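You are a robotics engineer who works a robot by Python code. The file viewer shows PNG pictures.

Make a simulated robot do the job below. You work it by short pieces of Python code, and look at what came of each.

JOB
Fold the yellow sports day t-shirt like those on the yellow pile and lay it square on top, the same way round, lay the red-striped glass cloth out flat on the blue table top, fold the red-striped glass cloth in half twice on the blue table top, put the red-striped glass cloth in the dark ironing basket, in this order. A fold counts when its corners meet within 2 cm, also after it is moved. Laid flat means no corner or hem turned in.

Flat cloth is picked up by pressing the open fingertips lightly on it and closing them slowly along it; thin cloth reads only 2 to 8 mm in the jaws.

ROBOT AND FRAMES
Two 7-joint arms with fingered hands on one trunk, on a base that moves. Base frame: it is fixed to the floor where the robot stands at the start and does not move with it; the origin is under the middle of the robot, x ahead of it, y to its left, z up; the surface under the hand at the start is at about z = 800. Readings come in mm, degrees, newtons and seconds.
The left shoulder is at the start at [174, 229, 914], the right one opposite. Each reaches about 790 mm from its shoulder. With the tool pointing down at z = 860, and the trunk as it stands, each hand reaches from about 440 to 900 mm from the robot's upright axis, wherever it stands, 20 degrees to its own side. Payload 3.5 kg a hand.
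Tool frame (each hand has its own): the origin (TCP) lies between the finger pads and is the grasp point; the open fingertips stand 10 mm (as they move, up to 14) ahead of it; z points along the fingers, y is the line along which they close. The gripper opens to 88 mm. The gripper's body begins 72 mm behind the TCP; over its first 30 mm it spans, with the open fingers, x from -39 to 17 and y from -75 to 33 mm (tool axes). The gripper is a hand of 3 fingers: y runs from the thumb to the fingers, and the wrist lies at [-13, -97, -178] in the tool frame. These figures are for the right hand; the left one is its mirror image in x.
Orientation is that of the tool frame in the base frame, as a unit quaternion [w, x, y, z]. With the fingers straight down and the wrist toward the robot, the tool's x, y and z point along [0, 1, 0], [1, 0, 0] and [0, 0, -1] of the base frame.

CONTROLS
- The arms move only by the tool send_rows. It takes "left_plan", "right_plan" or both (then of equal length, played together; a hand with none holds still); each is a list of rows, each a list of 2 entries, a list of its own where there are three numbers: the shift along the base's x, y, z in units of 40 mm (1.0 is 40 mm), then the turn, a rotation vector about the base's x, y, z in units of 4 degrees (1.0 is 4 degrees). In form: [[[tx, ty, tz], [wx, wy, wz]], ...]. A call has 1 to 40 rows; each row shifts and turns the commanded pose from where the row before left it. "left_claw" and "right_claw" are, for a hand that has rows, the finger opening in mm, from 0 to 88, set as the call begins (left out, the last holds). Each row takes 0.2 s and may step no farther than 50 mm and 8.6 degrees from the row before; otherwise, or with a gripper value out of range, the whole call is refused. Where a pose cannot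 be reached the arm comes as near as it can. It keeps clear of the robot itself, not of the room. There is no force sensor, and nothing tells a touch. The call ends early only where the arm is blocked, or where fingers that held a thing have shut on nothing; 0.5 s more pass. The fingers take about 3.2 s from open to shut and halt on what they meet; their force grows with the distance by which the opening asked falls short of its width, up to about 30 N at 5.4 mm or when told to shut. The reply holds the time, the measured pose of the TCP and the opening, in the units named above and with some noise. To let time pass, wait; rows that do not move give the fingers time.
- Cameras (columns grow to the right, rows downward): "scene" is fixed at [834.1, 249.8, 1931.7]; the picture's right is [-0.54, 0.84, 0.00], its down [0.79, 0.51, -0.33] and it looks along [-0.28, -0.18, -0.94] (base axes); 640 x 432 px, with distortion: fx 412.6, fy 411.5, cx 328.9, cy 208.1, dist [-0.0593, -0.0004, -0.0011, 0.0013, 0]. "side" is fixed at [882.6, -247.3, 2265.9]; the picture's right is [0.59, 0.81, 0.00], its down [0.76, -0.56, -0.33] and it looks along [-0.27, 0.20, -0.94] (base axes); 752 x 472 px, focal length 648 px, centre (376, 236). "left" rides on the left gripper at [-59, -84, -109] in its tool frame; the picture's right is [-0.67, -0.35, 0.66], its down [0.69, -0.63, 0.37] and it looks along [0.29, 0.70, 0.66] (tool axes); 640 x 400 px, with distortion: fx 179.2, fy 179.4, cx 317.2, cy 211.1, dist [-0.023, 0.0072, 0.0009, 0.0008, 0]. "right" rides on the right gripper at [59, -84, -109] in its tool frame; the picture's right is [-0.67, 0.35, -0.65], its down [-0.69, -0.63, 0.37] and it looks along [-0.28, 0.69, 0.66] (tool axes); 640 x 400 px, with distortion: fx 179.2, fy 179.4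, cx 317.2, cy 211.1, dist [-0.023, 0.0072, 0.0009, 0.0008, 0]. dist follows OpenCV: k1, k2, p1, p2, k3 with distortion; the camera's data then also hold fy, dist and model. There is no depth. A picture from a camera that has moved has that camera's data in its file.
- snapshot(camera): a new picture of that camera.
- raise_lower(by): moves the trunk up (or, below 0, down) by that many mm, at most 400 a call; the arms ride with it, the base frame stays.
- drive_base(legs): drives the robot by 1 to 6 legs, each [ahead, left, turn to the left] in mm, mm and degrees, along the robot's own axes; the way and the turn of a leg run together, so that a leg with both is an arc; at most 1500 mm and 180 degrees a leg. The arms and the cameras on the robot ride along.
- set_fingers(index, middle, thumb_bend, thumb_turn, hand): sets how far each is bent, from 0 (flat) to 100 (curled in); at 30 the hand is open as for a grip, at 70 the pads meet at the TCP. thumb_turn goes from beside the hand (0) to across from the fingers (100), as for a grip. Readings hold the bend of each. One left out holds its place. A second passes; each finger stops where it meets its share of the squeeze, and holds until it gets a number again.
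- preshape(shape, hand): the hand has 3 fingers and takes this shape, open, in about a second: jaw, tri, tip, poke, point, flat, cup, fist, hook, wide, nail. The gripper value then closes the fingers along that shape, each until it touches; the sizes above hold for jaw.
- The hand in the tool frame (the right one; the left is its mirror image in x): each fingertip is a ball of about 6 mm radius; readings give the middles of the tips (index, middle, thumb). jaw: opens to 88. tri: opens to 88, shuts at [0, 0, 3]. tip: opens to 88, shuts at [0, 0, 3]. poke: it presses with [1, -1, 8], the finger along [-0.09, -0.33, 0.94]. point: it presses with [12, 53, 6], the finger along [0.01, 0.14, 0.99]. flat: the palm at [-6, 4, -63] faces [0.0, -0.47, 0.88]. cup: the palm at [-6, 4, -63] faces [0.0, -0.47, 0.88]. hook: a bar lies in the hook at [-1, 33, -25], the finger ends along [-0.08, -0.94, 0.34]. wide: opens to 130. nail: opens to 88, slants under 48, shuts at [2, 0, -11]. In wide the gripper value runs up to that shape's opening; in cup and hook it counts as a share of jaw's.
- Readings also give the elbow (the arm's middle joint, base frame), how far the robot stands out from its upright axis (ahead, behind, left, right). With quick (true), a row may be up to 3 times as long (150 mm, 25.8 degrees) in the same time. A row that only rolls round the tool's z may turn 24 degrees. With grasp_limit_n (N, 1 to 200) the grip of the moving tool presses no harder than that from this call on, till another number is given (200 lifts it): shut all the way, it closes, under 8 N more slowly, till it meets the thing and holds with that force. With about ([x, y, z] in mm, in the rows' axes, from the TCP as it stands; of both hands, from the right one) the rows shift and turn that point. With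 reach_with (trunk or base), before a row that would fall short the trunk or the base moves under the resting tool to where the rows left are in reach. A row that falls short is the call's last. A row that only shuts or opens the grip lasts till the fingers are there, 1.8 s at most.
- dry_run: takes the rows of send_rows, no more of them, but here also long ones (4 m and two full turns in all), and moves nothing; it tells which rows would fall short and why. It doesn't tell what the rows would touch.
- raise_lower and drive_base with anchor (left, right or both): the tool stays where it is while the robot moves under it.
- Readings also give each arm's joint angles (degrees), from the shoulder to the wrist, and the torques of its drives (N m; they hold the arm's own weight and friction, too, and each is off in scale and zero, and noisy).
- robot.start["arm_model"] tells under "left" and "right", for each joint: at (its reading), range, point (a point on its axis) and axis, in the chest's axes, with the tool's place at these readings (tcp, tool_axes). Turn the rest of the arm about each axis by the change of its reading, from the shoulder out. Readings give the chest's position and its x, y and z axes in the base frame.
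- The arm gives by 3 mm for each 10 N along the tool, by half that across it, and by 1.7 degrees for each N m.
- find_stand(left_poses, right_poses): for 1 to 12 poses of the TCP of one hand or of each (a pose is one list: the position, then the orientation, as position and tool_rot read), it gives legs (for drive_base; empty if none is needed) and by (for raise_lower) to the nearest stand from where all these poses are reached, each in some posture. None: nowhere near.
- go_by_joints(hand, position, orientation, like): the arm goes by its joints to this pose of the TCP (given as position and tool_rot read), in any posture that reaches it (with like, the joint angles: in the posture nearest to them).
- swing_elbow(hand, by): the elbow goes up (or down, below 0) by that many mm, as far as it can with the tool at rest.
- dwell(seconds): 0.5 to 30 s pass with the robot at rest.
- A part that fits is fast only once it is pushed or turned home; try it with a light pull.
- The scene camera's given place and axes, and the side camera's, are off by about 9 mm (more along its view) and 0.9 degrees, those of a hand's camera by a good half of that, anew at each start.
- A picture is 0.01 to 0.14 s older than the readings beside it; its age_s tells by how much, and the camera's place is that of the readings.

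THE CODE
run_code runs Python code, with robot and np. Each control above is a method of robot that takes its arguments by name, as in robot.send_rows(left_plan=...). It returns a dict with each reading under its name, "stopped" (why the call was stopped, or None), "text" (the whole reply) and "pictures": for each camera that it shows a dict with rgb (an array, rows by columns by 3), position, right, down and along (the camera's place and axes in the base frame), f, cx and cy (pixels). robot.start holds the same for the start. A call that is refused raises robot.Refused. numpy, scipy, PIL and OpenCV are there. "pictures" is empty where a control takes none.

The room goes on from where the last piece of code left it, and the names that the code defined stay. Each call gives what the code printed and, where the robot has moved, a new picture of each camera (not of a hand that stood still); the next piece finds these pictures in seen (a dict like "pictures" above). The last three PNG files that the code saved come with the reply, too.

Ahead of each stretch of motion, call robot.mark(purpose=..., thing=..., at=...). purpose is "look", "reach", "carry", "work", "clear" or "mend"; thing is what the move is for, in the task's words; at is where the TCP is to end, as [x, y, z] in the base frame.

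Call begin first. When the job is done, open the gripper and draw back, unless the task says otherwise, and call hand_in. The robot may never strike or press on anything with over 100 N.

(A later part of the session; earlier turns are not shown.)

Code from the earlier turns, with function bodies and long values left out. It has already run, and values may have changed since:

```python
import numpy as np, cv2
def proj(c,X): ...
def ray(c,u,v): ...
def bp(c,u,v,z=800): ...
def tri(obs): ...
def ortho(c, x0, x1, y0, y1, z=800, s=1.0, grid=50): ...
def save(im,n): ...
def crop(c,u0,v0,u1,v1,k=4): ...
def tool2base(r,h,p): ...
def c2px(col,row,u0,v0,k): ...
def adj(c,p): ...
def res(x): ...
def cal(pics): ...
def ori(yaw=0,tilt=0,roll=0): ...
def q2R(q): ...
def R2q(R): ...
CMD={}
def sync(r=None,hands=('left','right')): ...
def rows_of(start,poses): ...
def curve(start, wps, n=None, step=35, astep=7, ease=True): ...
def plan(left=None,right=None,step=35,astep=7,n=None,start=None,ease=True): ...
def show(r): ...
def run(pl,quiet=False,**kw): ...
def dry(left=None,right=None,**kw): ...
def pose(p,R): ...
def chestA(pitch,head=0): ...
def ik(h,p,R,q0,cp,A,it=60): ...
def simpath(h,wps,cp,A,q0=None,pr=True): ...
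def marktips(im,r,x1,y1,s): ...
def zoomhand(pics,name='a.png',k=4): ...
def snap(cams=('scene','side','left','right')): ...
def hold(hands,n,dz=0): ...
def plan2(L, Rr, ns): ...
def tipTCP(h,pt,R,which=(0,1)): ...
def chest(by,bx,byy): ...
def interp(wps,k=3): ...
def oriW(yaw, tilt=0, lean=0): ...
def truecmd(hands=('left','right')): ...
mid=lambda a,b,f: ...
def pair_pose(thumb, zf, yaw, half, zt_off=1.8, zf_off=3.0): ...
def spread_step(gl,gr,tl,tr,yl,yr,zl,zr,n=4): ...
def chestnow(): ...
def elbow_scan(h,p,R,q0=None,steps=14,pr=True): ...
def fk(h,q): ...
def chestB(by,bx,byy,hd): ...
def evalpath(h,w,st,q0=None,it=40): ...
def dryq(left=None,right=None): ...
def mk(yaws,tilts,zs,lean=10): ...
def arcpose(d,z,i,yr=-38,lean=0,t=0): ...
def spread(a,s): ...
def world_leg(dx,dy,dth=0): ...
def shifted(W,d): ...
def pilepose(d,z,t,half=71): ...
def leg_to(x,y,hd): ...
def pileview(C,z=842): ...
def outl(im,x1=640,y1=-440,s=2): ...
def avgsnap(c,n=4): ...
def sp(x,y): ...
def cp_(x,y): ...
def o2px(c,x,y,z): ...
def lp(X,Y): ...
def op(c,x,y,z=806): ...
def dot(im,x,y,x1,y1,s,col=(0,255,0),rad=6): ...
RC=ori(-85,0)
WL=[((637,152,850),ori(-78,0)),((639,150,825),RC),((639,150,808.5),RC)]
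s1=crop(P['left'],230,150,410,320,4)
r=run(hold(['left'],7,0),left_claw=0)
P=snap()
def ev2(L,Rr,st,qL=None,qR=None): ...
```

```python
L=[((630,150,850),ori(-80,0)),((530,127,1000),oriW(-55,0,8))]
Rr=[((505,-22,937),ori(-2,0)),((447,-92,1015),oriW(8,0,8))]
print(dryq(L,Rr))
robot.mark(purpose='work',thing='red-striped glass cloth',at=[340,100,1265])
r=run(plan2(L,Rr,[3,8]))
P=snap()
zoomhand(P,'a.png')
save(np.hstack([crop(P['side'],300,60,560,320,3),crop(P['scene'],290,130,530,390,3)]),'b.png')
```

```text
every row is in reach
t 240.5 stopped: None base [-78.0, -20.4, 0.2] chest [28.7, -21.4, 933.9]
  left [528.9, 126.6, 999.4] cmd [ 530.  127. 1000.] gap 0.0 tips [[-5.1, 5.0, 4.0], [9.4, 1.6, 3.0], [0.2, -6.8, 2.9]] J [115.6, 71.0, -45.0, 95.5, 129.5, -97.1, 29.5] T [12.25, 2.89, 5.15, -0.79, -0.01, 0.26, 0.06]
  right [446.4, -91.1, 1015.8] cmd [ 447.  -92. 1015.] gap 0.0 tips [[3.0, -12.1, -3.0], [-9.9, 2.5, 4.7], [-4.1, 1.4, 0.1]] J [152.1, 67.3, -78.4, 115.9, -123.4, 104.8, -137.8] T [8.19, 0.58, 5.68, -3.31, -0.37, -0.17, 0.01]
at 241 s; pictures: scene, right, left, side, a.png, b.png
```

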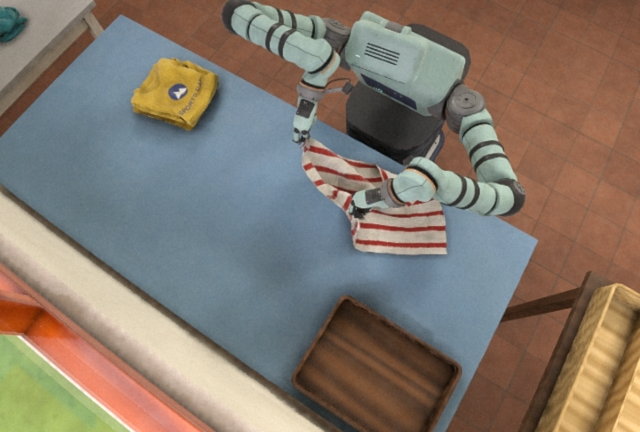

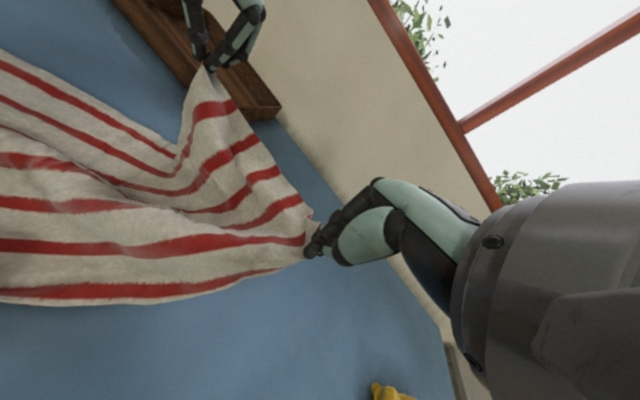

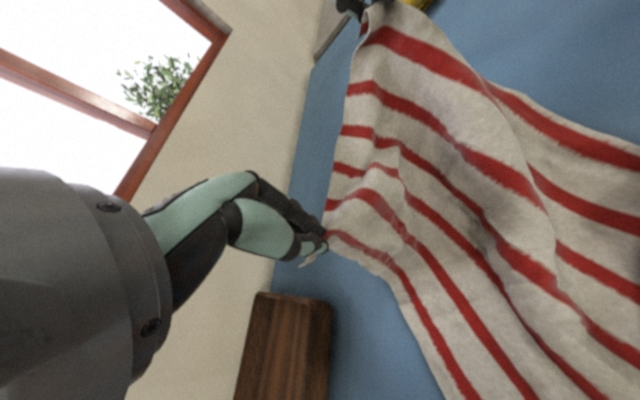

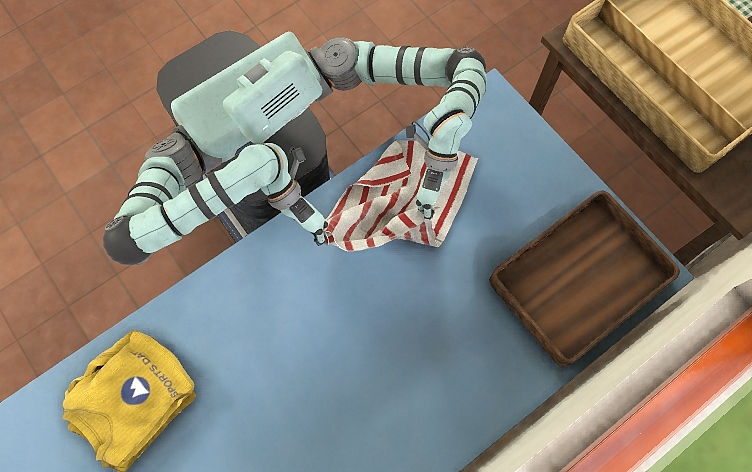

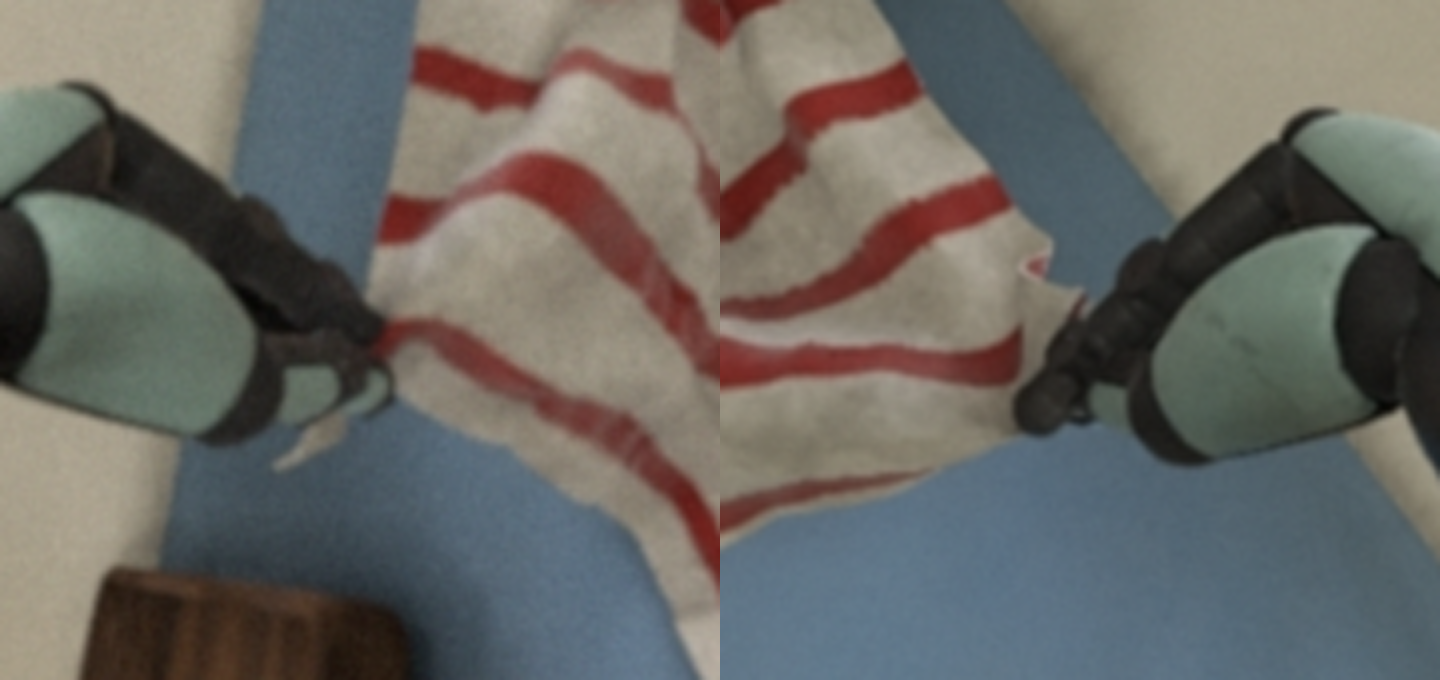

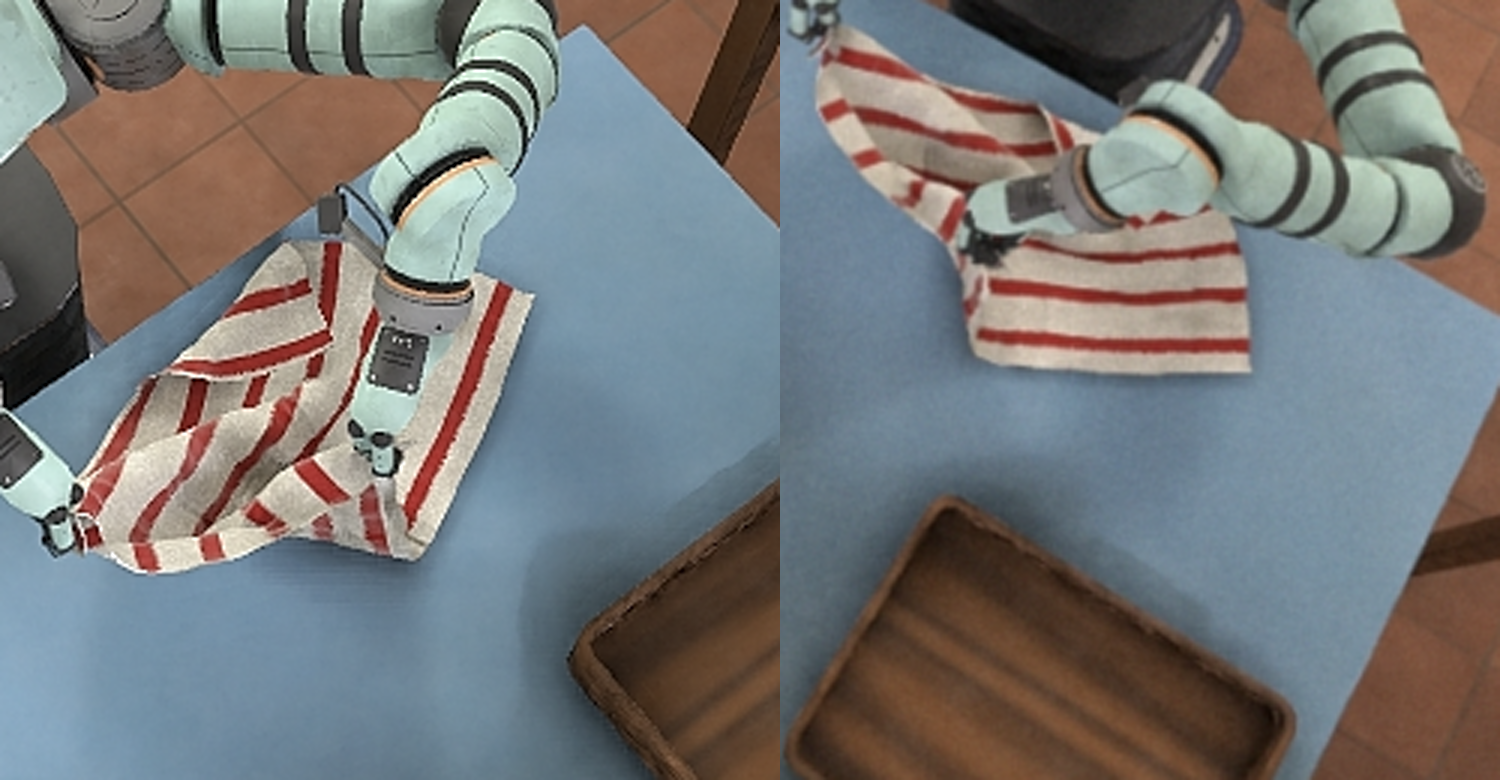

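```python
r=robot.raise_lower(by=80); sync(r); truecmd(); show(r)
L=[((430,112,1185),oriW(-45,0,20)),((345,106,1280),oriW(-35,0,30))]
Rr=[((390,-128,1185),oriW(13,0,20)),((335,-141,1280),oriW(17,0,30))]
t=dryq(L,Rr); print(t)
if 'every row' in t:
    r=run(plan2(L,Rr,[7,8]))
    P=snap()
    save(np.hstack([crop(P['left'],200,0,640,400,2),crop(P['right'],0,0,440,400,2)]),'a.png')
    save(np.hstack([crop(P['side'],200,40,460,300,3),crop(P['scene'],250,40,490,300,3)]),'b.png')
```

```text
left true cmd [ 529.   127.4 1079.4] mine [ 531.4  126.6 1076.9]
right true cmd [ 447.1  -91.3 1095.6] mine [ 449.   -91.4 1093.7]
t 242.7 stopped: None base [-78.0, -20.4, 0.2] chest [-14.3, -21.5, 1032.4]
  left [531.4, 126.6, 1076.9] cmd [ 529.   127.4 1079.4] gap 0.0 tips [[-5.1, 5.0, 4.0], [9.4, 1.6, 3.0], [0.2, -6.8, 2.9]] J [104.0, 63.8, -45.8, 87.2, 125.0, -93.8, 21.7] T [14.2, 4.47, 5.61, -0.1, 0.03, 0.23, 0.06]
  right [449.0, -91.4, 1093.7] cmd [ 447.1  -91.3 1095.6] gap 0.0 tips [[3.0, -12.1, -3.0], [-9.9, 2.5, 4.7], [-4.1, 1.4, 0.1]] J [139.2, 64.2, -81.9, 111.7, -123.7, 95.7, -136.4] T [9.22, 1.57, 6.71, -2.75, -0.38, -0.18, 0.06]
every row is in reach
t 246.7 stopped: None base [-78.0, -20.4, 0.2] chest [-16.6, -21.7, 1032.6]
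  left [345.8, 105.4, 1279.8] cmd [ 345.  106. 1280.] gap 0.0 tips [[-5.1, 5.0, 4.0], [9.4, 1.6, 3.0], [0.4, -5.6, 3.5]] J [140.1, 76.0, -47.9, 110.9, 127.9, -108.7, 69.6] T [6.94, -1.29, 3.0, -3.44, -0.48, 0.07, 0.04]
  right [334.8, -141.8, 1279.8] cmd [ 335. -141. 1280.] gap 0.0 tips [[3.0, -12.1, -3.0], [-9.9, 2.5, 4.7], [-4.8, 2.1, 0.6]] J [160.0, 77.6, -70.5, 114.7, -122.4, 107.8, -157.8] T [5.09, -1.81, 3.14, -4.19, -0.46, -0.3, 0.04]
at 248 s; pictures: scene, right, left, side, a.png, b.png
```

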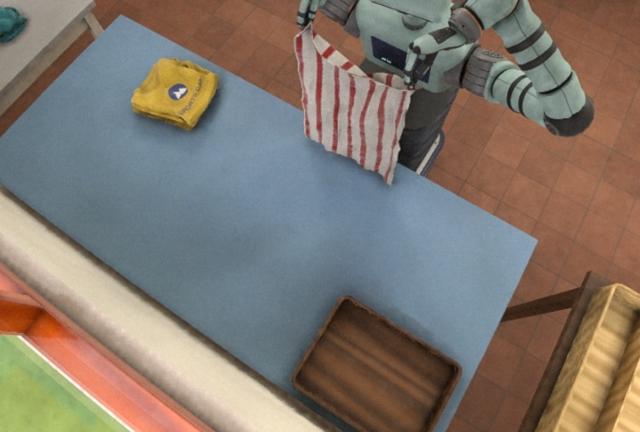

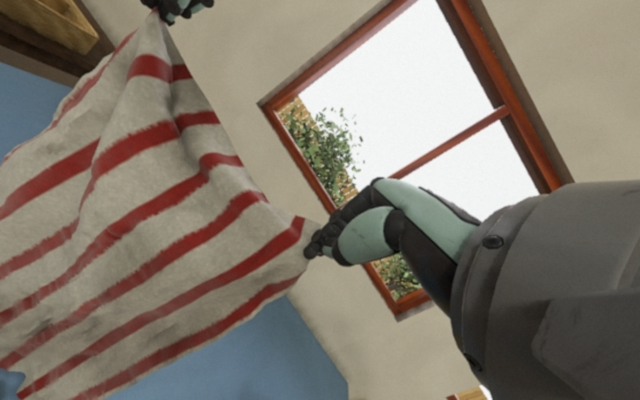

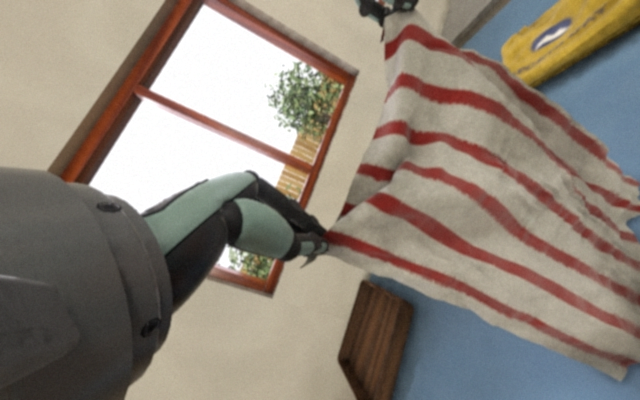

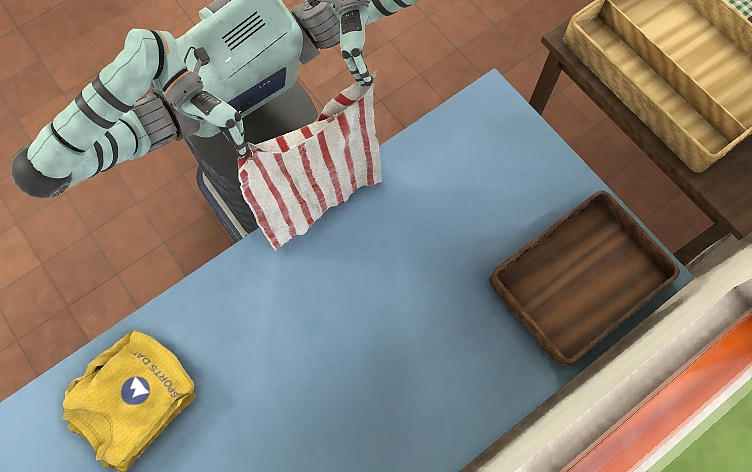

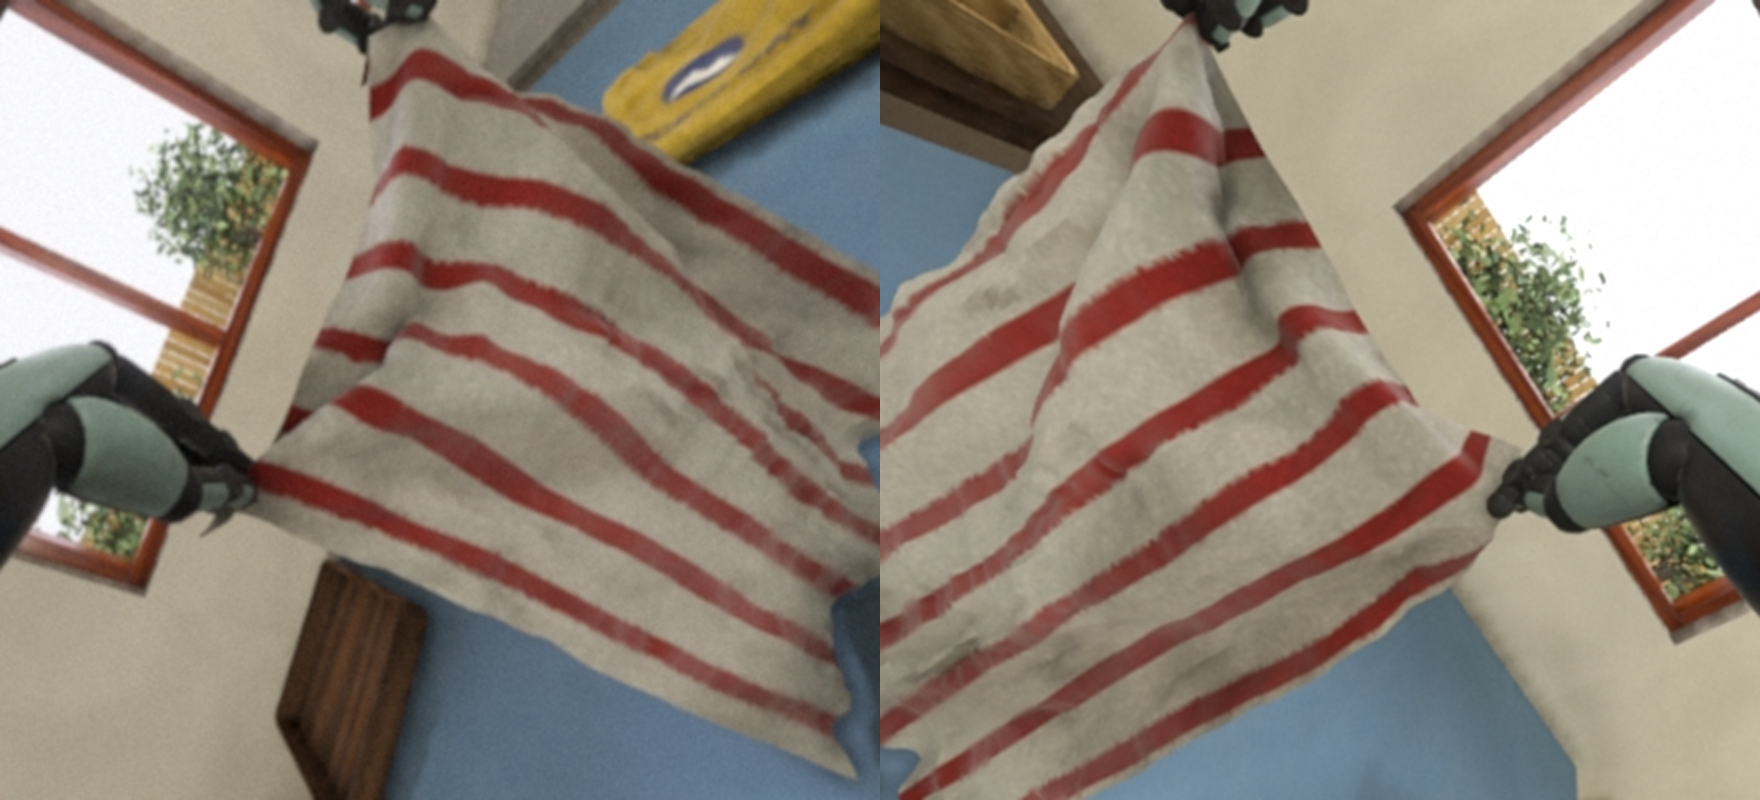

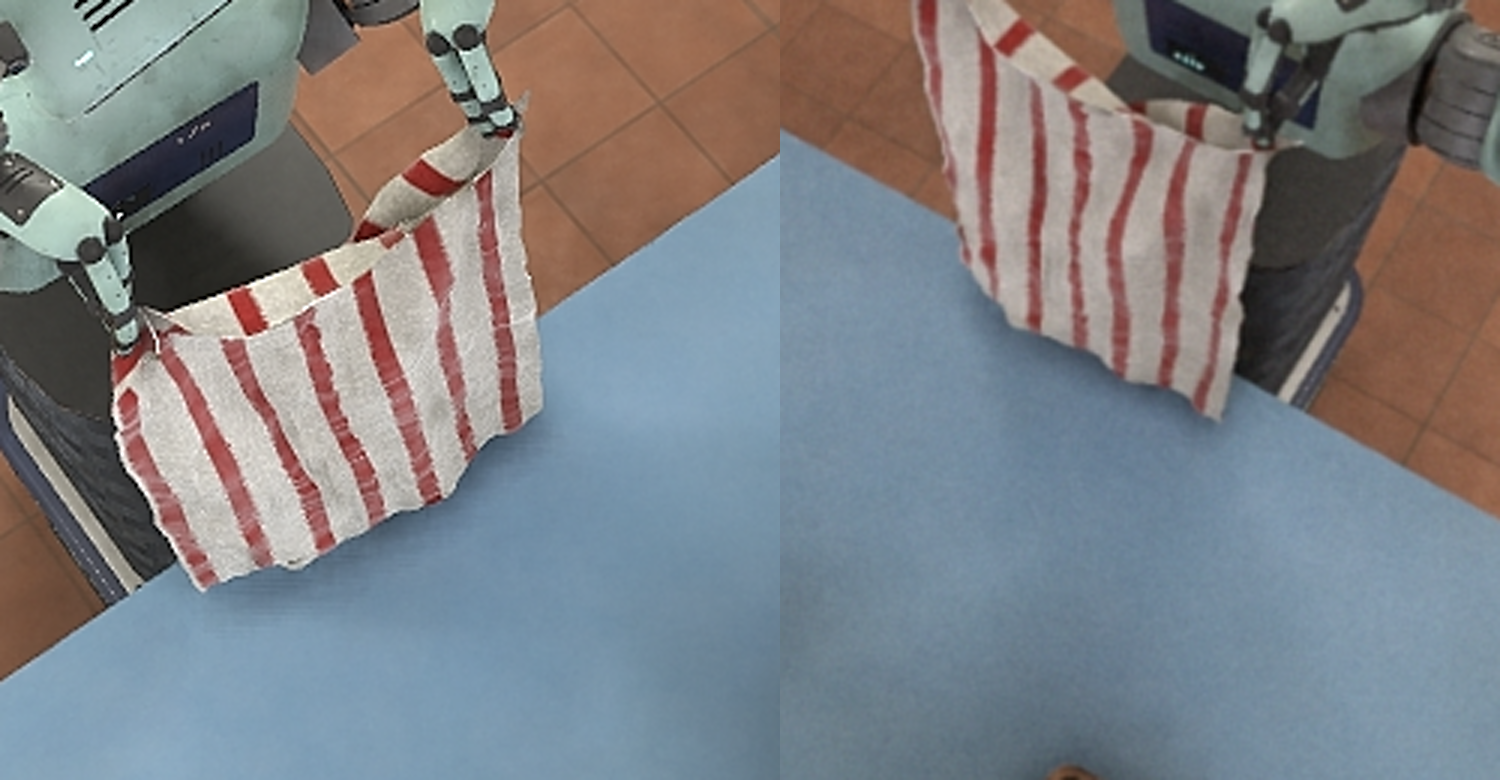

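```python
S={c:avgsnap(c,3) for c in ('scene','side','left','right')}
def sp(X,Y): return (S['side'],200+(X+.5)/3-.5,40+(Y+.5)/3-.5)
def cp_(X,Y): return (S['scene'],250+(X-780+.5)/3-.5,40+(Y+.5)/3-.5)
def lp(X,Y): return (S['left'],200+(X+.5)/2-.5,(Y+.5)/2-.5)
def rp(X,Y): return (S['right'],(X-880+.5)/2-.5,(Y+.5)/2-.5)
print('A',tri([sp(543,410),cp_(1221,421),lp(857,780)]))
print('s1',tri([sp(511,430),cp_(1198,414),lp(835,722)]))
print('s2',tri([sp(467,458),cp_(1166,388),lp(835,655)]))
print('s3',tri([sp(432,500),cp_(1119,378),lp(845,590)]))
print('s4',tri([sp(377,522),cp_(1081,349)]))
print('s5',tri([sp(325,547),cp_(1034,330)]))
print('s6',tri([sp(263,565),cp_(989,292)]))
print('s7',tri([sp(208,585),cp_(962,252)]))
H=[tri([lp(287,418),rp(1258,142)]),tri([lp(320,337),rp(1314,234)]),tri([lp(352,268),rp(1362,322)]),tri([lp(374,195),rp(1405,392)]),tri([lp(372,105),rp(1478,436)])]
for h in H: print(h)
pts=[CMD['left'][0]]+[h[0] for h in H]+[CMD['right'][0]]
print([round(float(np.linalg.norm(a-b)),1) for a,b in zip(pts,pts[1:])])
save(crop(S['left'],480,140,640,400,4),'a.png')
save(crop(S['right'],0,140,260,400,4),'b.png')
```

```text
A (array([340.65049549, 141.4028981 , 829.57417118]), [7.309105445448109, 6.978234279315981, 1.2976253875059445])
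s1 (array([344.01243798, 113.93516216, 829.47787194]), [6.5906503763890765, 7.367322153615648, 2.673452316770029])
s2 (array([342.11448117,  72.14942945, 834.03566662]), [9.305716178670155, 11.033841363336986, 3.433523604720054])
s3 (array([347.6021429 ,  26.67747691, 815.35753028]), [6.186978998898739, 8.22960453128212, 3.332019283258467])
s4 (array([334.71225339, -19.75843319, 805.75889387]), [4.611033850212663, 4.611033850212702])
s5 (array([338.66379821, -68.33833726, 815.18396853]), [2.5321917428075644, 2.5321917428078344])
s6 (array([ 337.7448204 , -120.02053027,  847.23346599]), [5.669168504300669, 5.669168504300652])
s7 (array([ 325.86561358, -163.36206271,  860.24176648]), [0.52993103749816, 0.5299310374982568])
(array([ 366.3472415 ,   66.01709943, 1260.30933906]), [0.461963849281474, 0.46196384928114453])
(array([ 370.19374789,   17.10286673, 1256.47546408]), [0.8094240451959067, 0.8094240451962009])
(array([ 373.56150195,  -31.7043027 , 1250.39177285]), [0.9426556800500001, 0.942655680049956])
(array([ 367.36114315,  -76.23550563, 1252.94276467]), [0.3322575890121091, 0.3322575890119035])
(array([ 357.12338941, -115.5075593 , 1275.72180534]), [0.18605337324654636, 0.18605337324669868])
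[49.4, 49.2, 49.3, 45.0, 46.5, 34.0]
at 250 s; pictures: a.png, b.png
```

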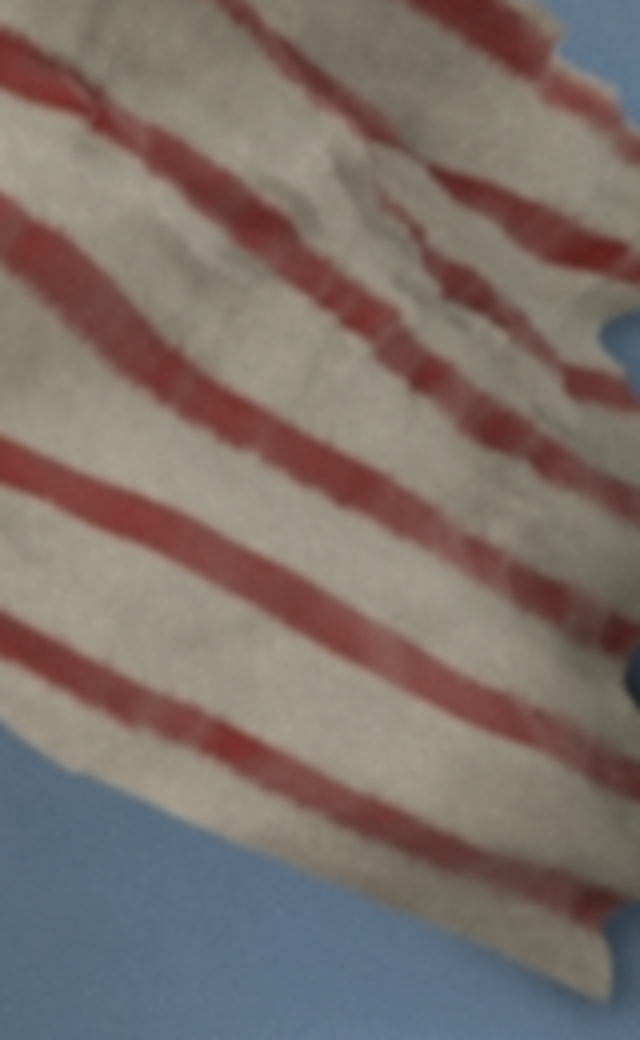

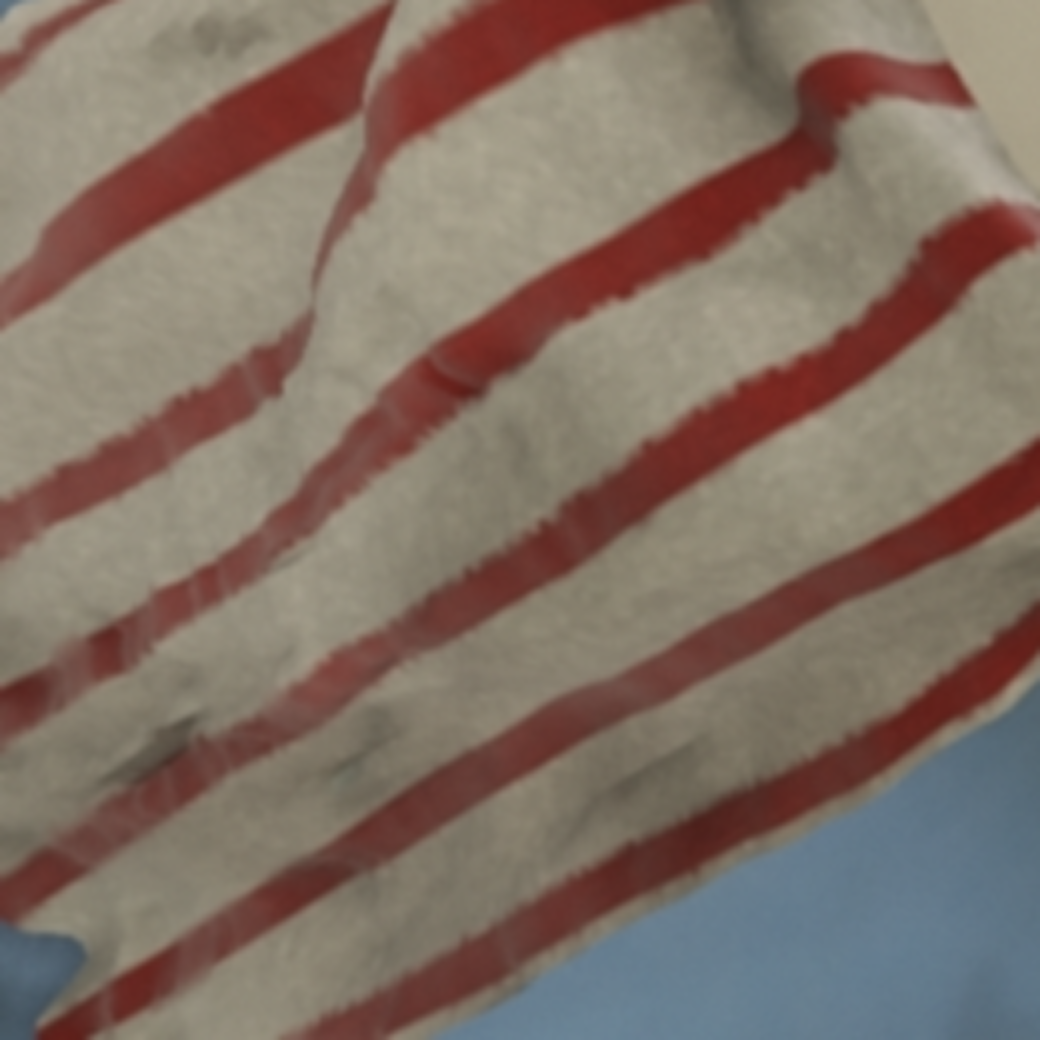

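```python
L=[((372,110,1255),oriW(-35,0,29)),((572,113,1052),oriW(-35,0,22))]
Rr=[((372,-146,1255),oriW(18,0,29)),((580,-149,1052),oriW(26,0,22))]
t=dryq(L,Rr); print(t)
if 'every row' in t:
    robot.mark(purpose='carry',thing='red-striped glass cloth',at=[835,113,812])
    r=run(plan2(L,Rr,[2,11]))
    P=snap()
    save(np.hstack([ortho(P['side'],280,720,-260,240,z=803,s=1.7,grid=50),ortho(P['scene'],280,720,-260,240,z=803,s=1.7,grid=50)]),'b.png')
```

```text
every row is in reach
t 253.9 stopped: None base [-77.9, -20.4, 0.2] chest [-15.4, -21.8, 1032.6]
  left [573.2, 113.1, 1051.6] cmd [ 572.  113. 1052.] gap 0.0 tips [[-5.1, 5.0, 4.0], [9.4, 1.6, 3.0], [0.4, -5.6, 3.5]] J [99.5, 65.2, -50.4, 100.1, 89.3, -75.3, 43.7] T [13.84, 3.79, 5.84, -0.78, -0.14, 0.16, 0.02]
  right [579.9, -149.2, 1051.5] cmd [ 580. -149. 1052.] gap 0.0 tips [[3.0, -12.1, -3.0], [-9.9, 2.5, 4.7], [-4.8, 2.1, 0.6]] J [118.0, 69.4, -77.3, 101.3, -129.2, 63.7, -155.2] T [10.71, 1.67, 7.89, -1.97, -0.2, -0.33, -0.01]
at 255 s; pictures: scene, right, left, side, b.png
```

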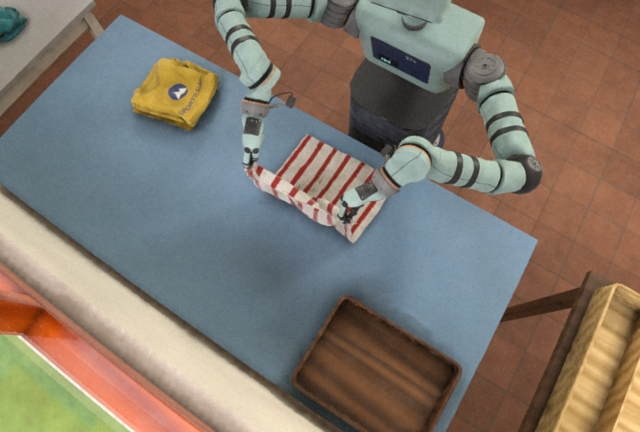

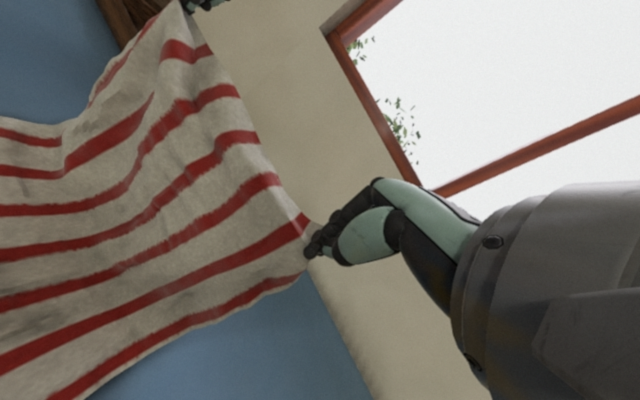

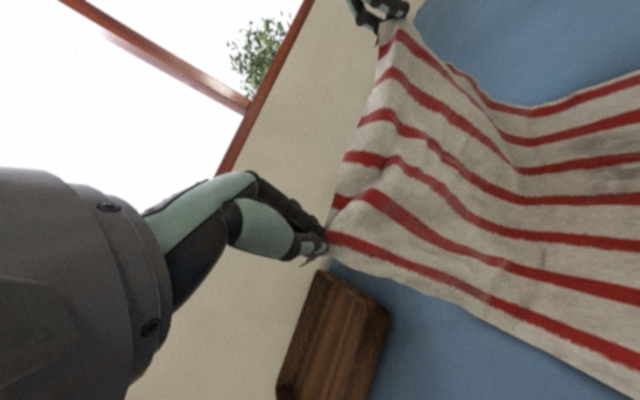

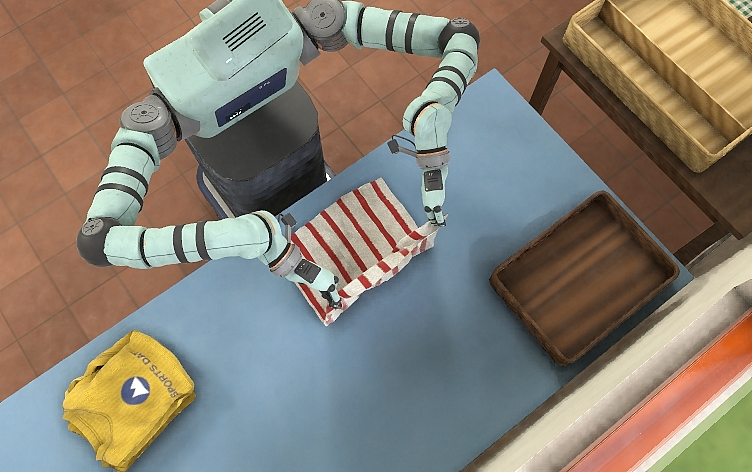

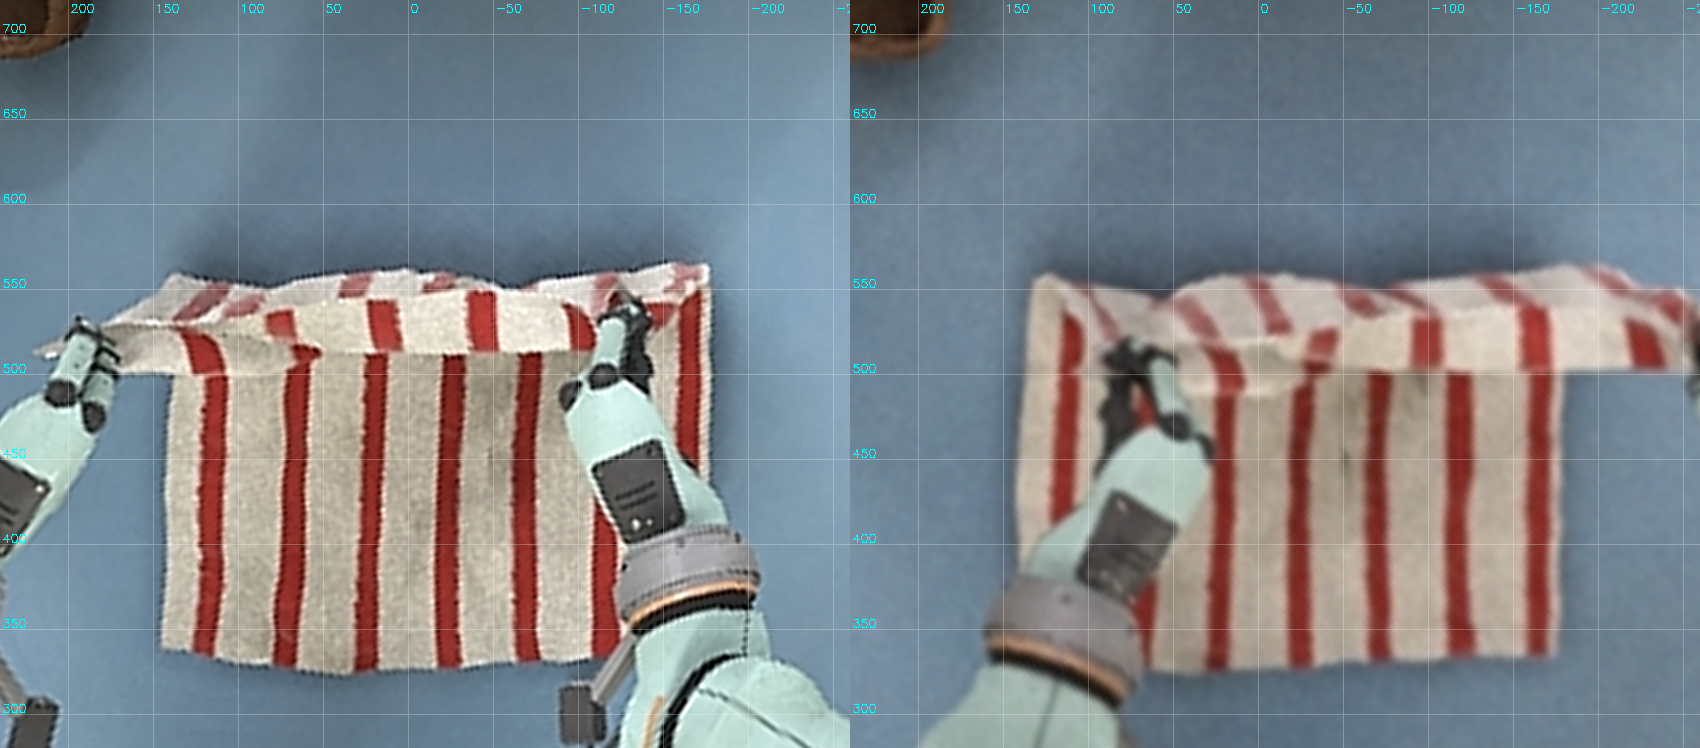

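```python
r=robot.drive_base(legs=[world_leg(90,0,0)]); sync(r); truecmd(); show(r)
L=[((775,114,925),oriW(-36,0,20)),((820,116,850),oriW(-38,0,18))]
Rr=[((783,-150,925),oriW(33,0,20)),((828,-151,850),oriW(38,0,18))]
t=dryq(L+[((838,116,812),oriW(-38,0,18))],Rr+[((846,-151,812),oriW(38,0,18))]); print(t)
if 'every row' in t:
    r=run(plan2(L,Rr,[6,4]))
    P=snap()
    save(np.hstack([ortho(P['side'],300,900,-260,240,z=803,s=1.7,grid=50),ortho(P['scene'],300,900,-260,240,z=803,s=1.7,grid=50)]),'b.png')
    zoomhand(P,'a.png')
```

```text
left true cmd [ 661.2  113.6 1052.5] mine [ 661.9  113.1 1052.5]
right true cmd [ 668.5 -149.1 1052.3] mine [ 668.7 -149.  1052.4]
t 256.3 stopped: None base [10.4, -25.7, 0.3] chest [73.9, -21.6, 1032.7]
  left [661.9, 113.1, 1052.5] cmd [ 661.2  113.6 1052.5] gap 0.0 tips [[-5.1, 5.0, 4.0], [9.4, 1.6, 3.0], [0.4, -5.6, 3.5]] J [99.5, 65.2, -50.4, 100.3, 89.4, -75.4, 43.8] T [12.83, 4.25, 5.77, -0.74, -0.29, 0.28, 0.03]
  right [668.7, -149.0, 1052.4] cmd [ 668.5 -149.1 1052.3] gap 0.0 tips [[3.0, -12.1, -3.0], [-9.9, 2.5, 4.7], [-4.8, 2.1, 0.6]] J [118.1, 69.5, -77.3, 101.4, -129.2, 63.7, -155.2] T [10.01, 2.04, 7.53, -1.89, -0.31, -0.41, 0.07]
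right hand would fall short: row 2, 3 (row 2: joint 7 at its end (1 is at the shoulder); short by 83.0 mm and 6.0 degrees; the last pose is in reach w
at 257 s; pictures: scene, right, left, side
```

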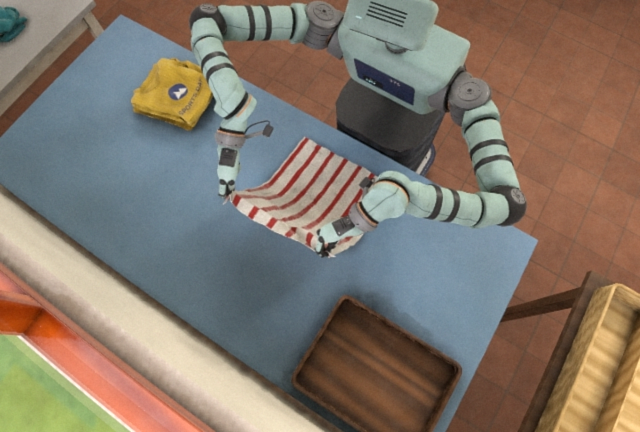

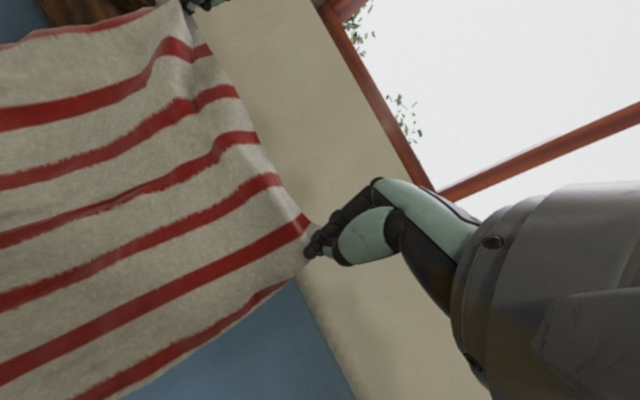

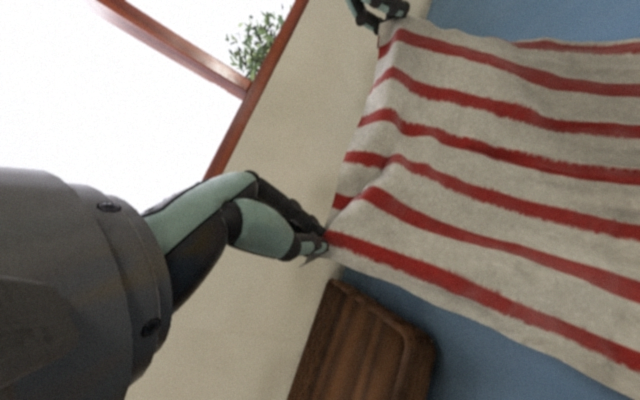

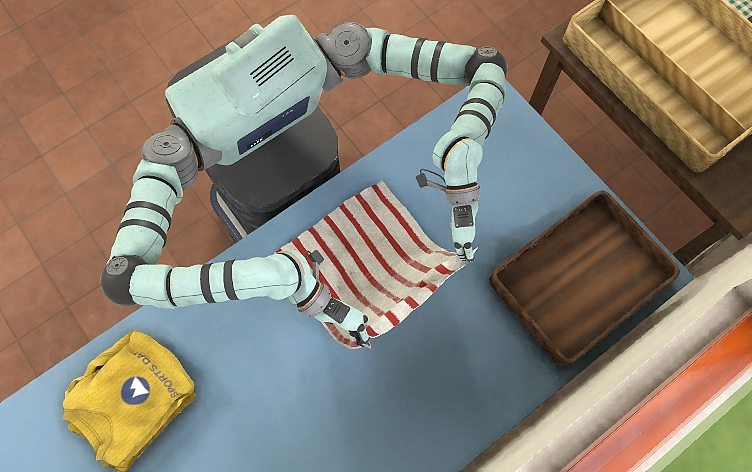

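```python
for yw,ln in ((30,18),(26,18),(26,10),(22,18),(30,25)):
    L=[((765,114,925),oriW(-36,0,20)),((803,116,850),oriW(-38,0,ln)),((815,116,812),oriW(-38,0,ln))]
    Rr=[((773,-150,925),oriW(26,0,20)),((811,-151,850),oriW(yw,0,ln)),((823,-151,812),oriW(yw,0,ln))]
    pl=plan2(L,Rr,[6,4,3])
    print(yw,ln,dryq(pl['left'],pl['right']))
P=snap()
save(np.hstack([ortho(P['side'],300,900,-260,240,z=803,s=1.7,grid=50),ortho(P['scene'],300,900,-260,240,z=803,s=1.7,grid=50)]),'b.png')
```

```text
30 18 right hand would fall short: row 10, 11, 12 (row 10: joint 7 at its end (1 is at the shoulder); short by 8.0 mm and 1.0 degrees; another posture of th
26 18 every row is in reach
26 10 right hand would fall short: row 9, 10, 11, 12 (row 9: joint 7 at its end (1 is at the shoulder); short by 11.0 mm and 1.0 degrees; another posture of
22 18 every row is in reach
30 25 every row is in reach
at 257 s; pictures: scene, side, b.png
```

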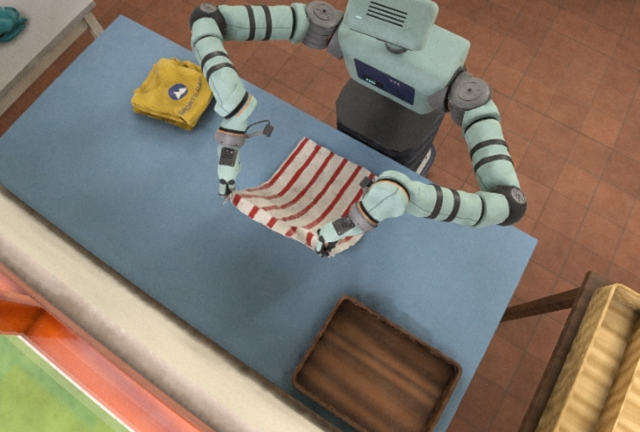

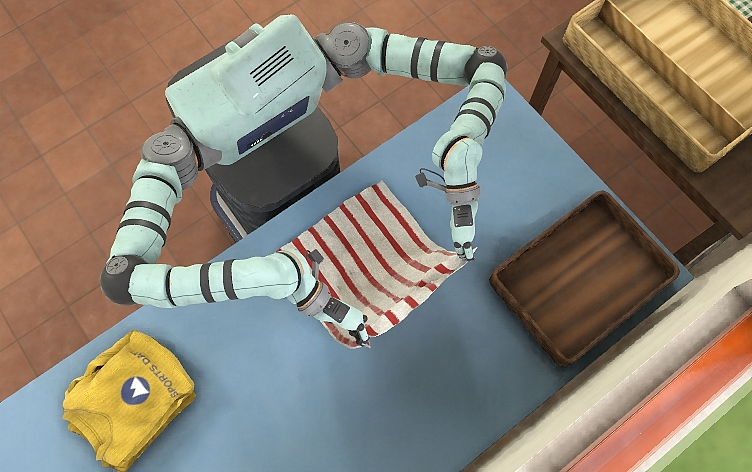

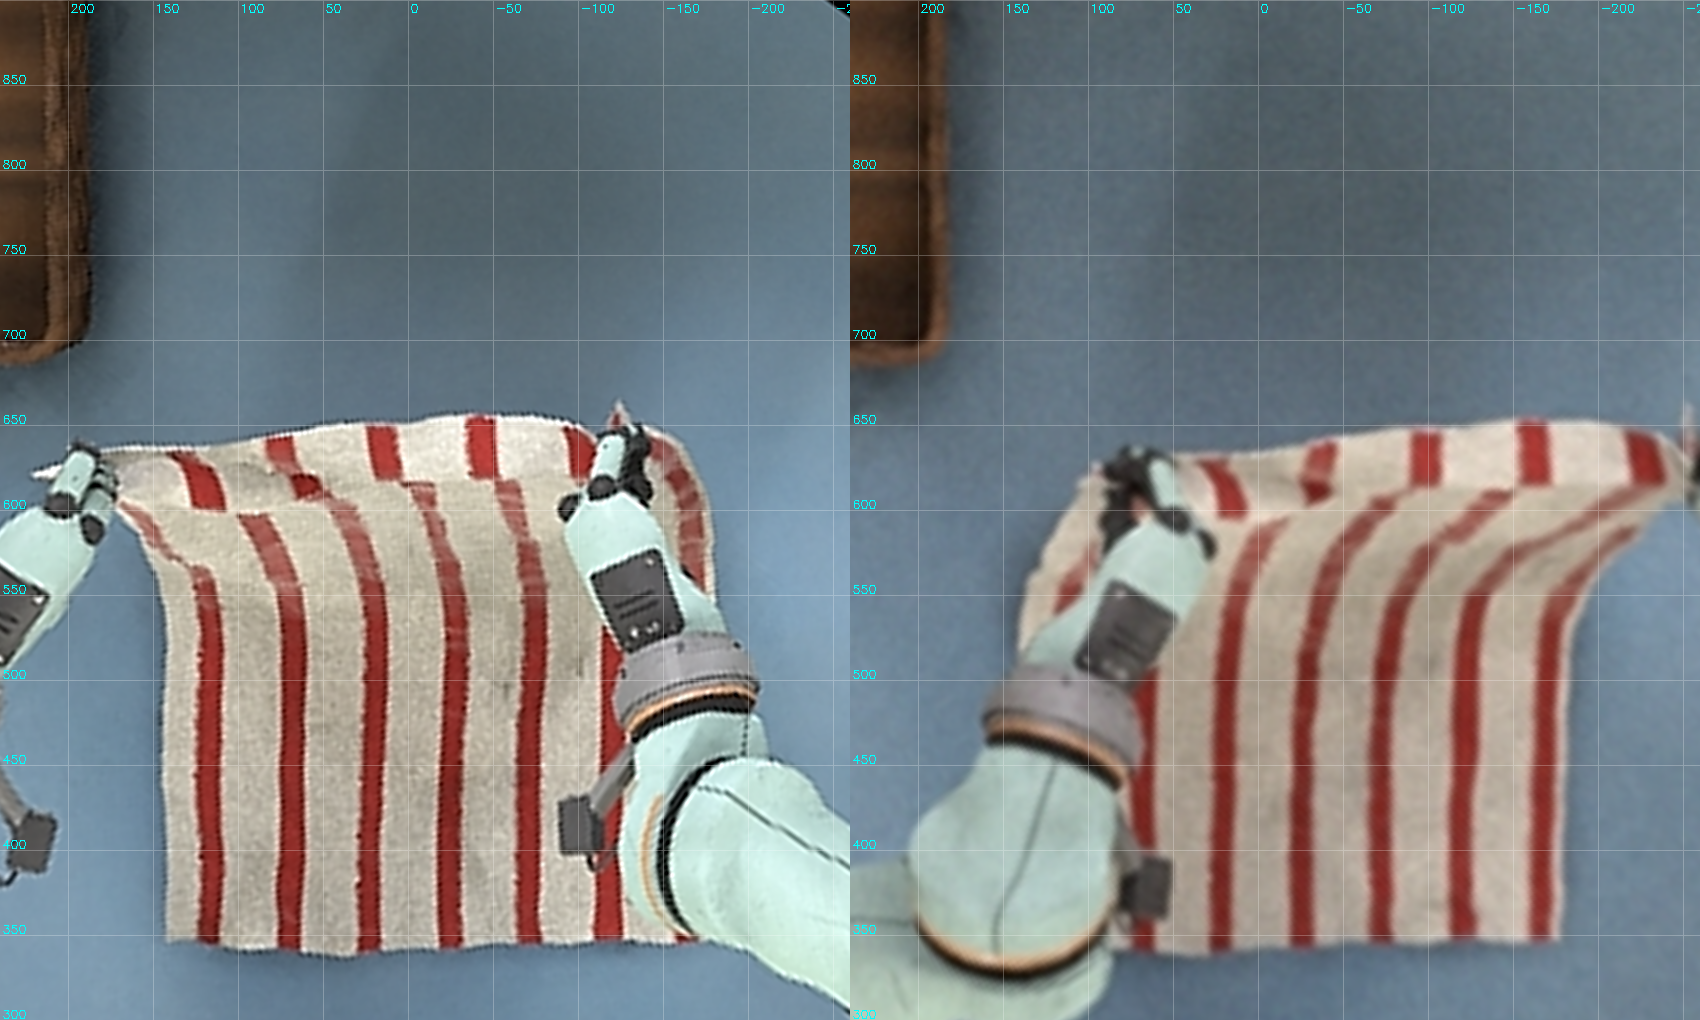

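```python
L=[((765,114,925),oriW(-36,0,21)),((805,116,850),oriW(-38,0,20))]
Rr=[((773,-150,925),oriW(26,0,23)),((813,-151,850),oriW(28,0,24))]
r=run(plan2(L,Rr,[6,4]))
P=snap()
save(np.hstack([ortho(P['side'],300,900,-260,240,z=803,s=1.7,grid=50),ortho(P['scene'],300,900,-260,240,z=803,s=1.7,grid=50)]),'b.png')
zoomhand(P,'a.png')
```

```text
t 260.0 stopped: None base [10.3, -25.7, 0.3] chest [74.8, -21.6, 1032.7]
  left [806.4, 115.6, 849.6] cmd [805. 116. 850.] gap 0.0 tips [[-5.1, 5.0, 4.0], [9.4, 1.6, 3.0], [0.4, -5.6, 3.5]] J [87.3, 40.0, -52.3, 55.2, 81.9, -47.4, 0.9] T [17.45, 5.66, 4.79, 1.51, 0.04, 0.32, 0.04]
  right [813.7, -150.7, 849.7] cmd [ 813. -151.  850.] gap 0.0 tips [[3.0, -12.1, -3.0], [-9.3, 3.7, 5.6], [-4.8, 2.1, 0.6]] J [98.7, 45.4, -83.4, 61.3, -128.0, 29.7, -157.9] T [13.22, 4.14, 6.94, -0.5, -0.06, -0.32, 0.02]
at 260 s; pictures: scene, right, left, side, b.png, a.png
```

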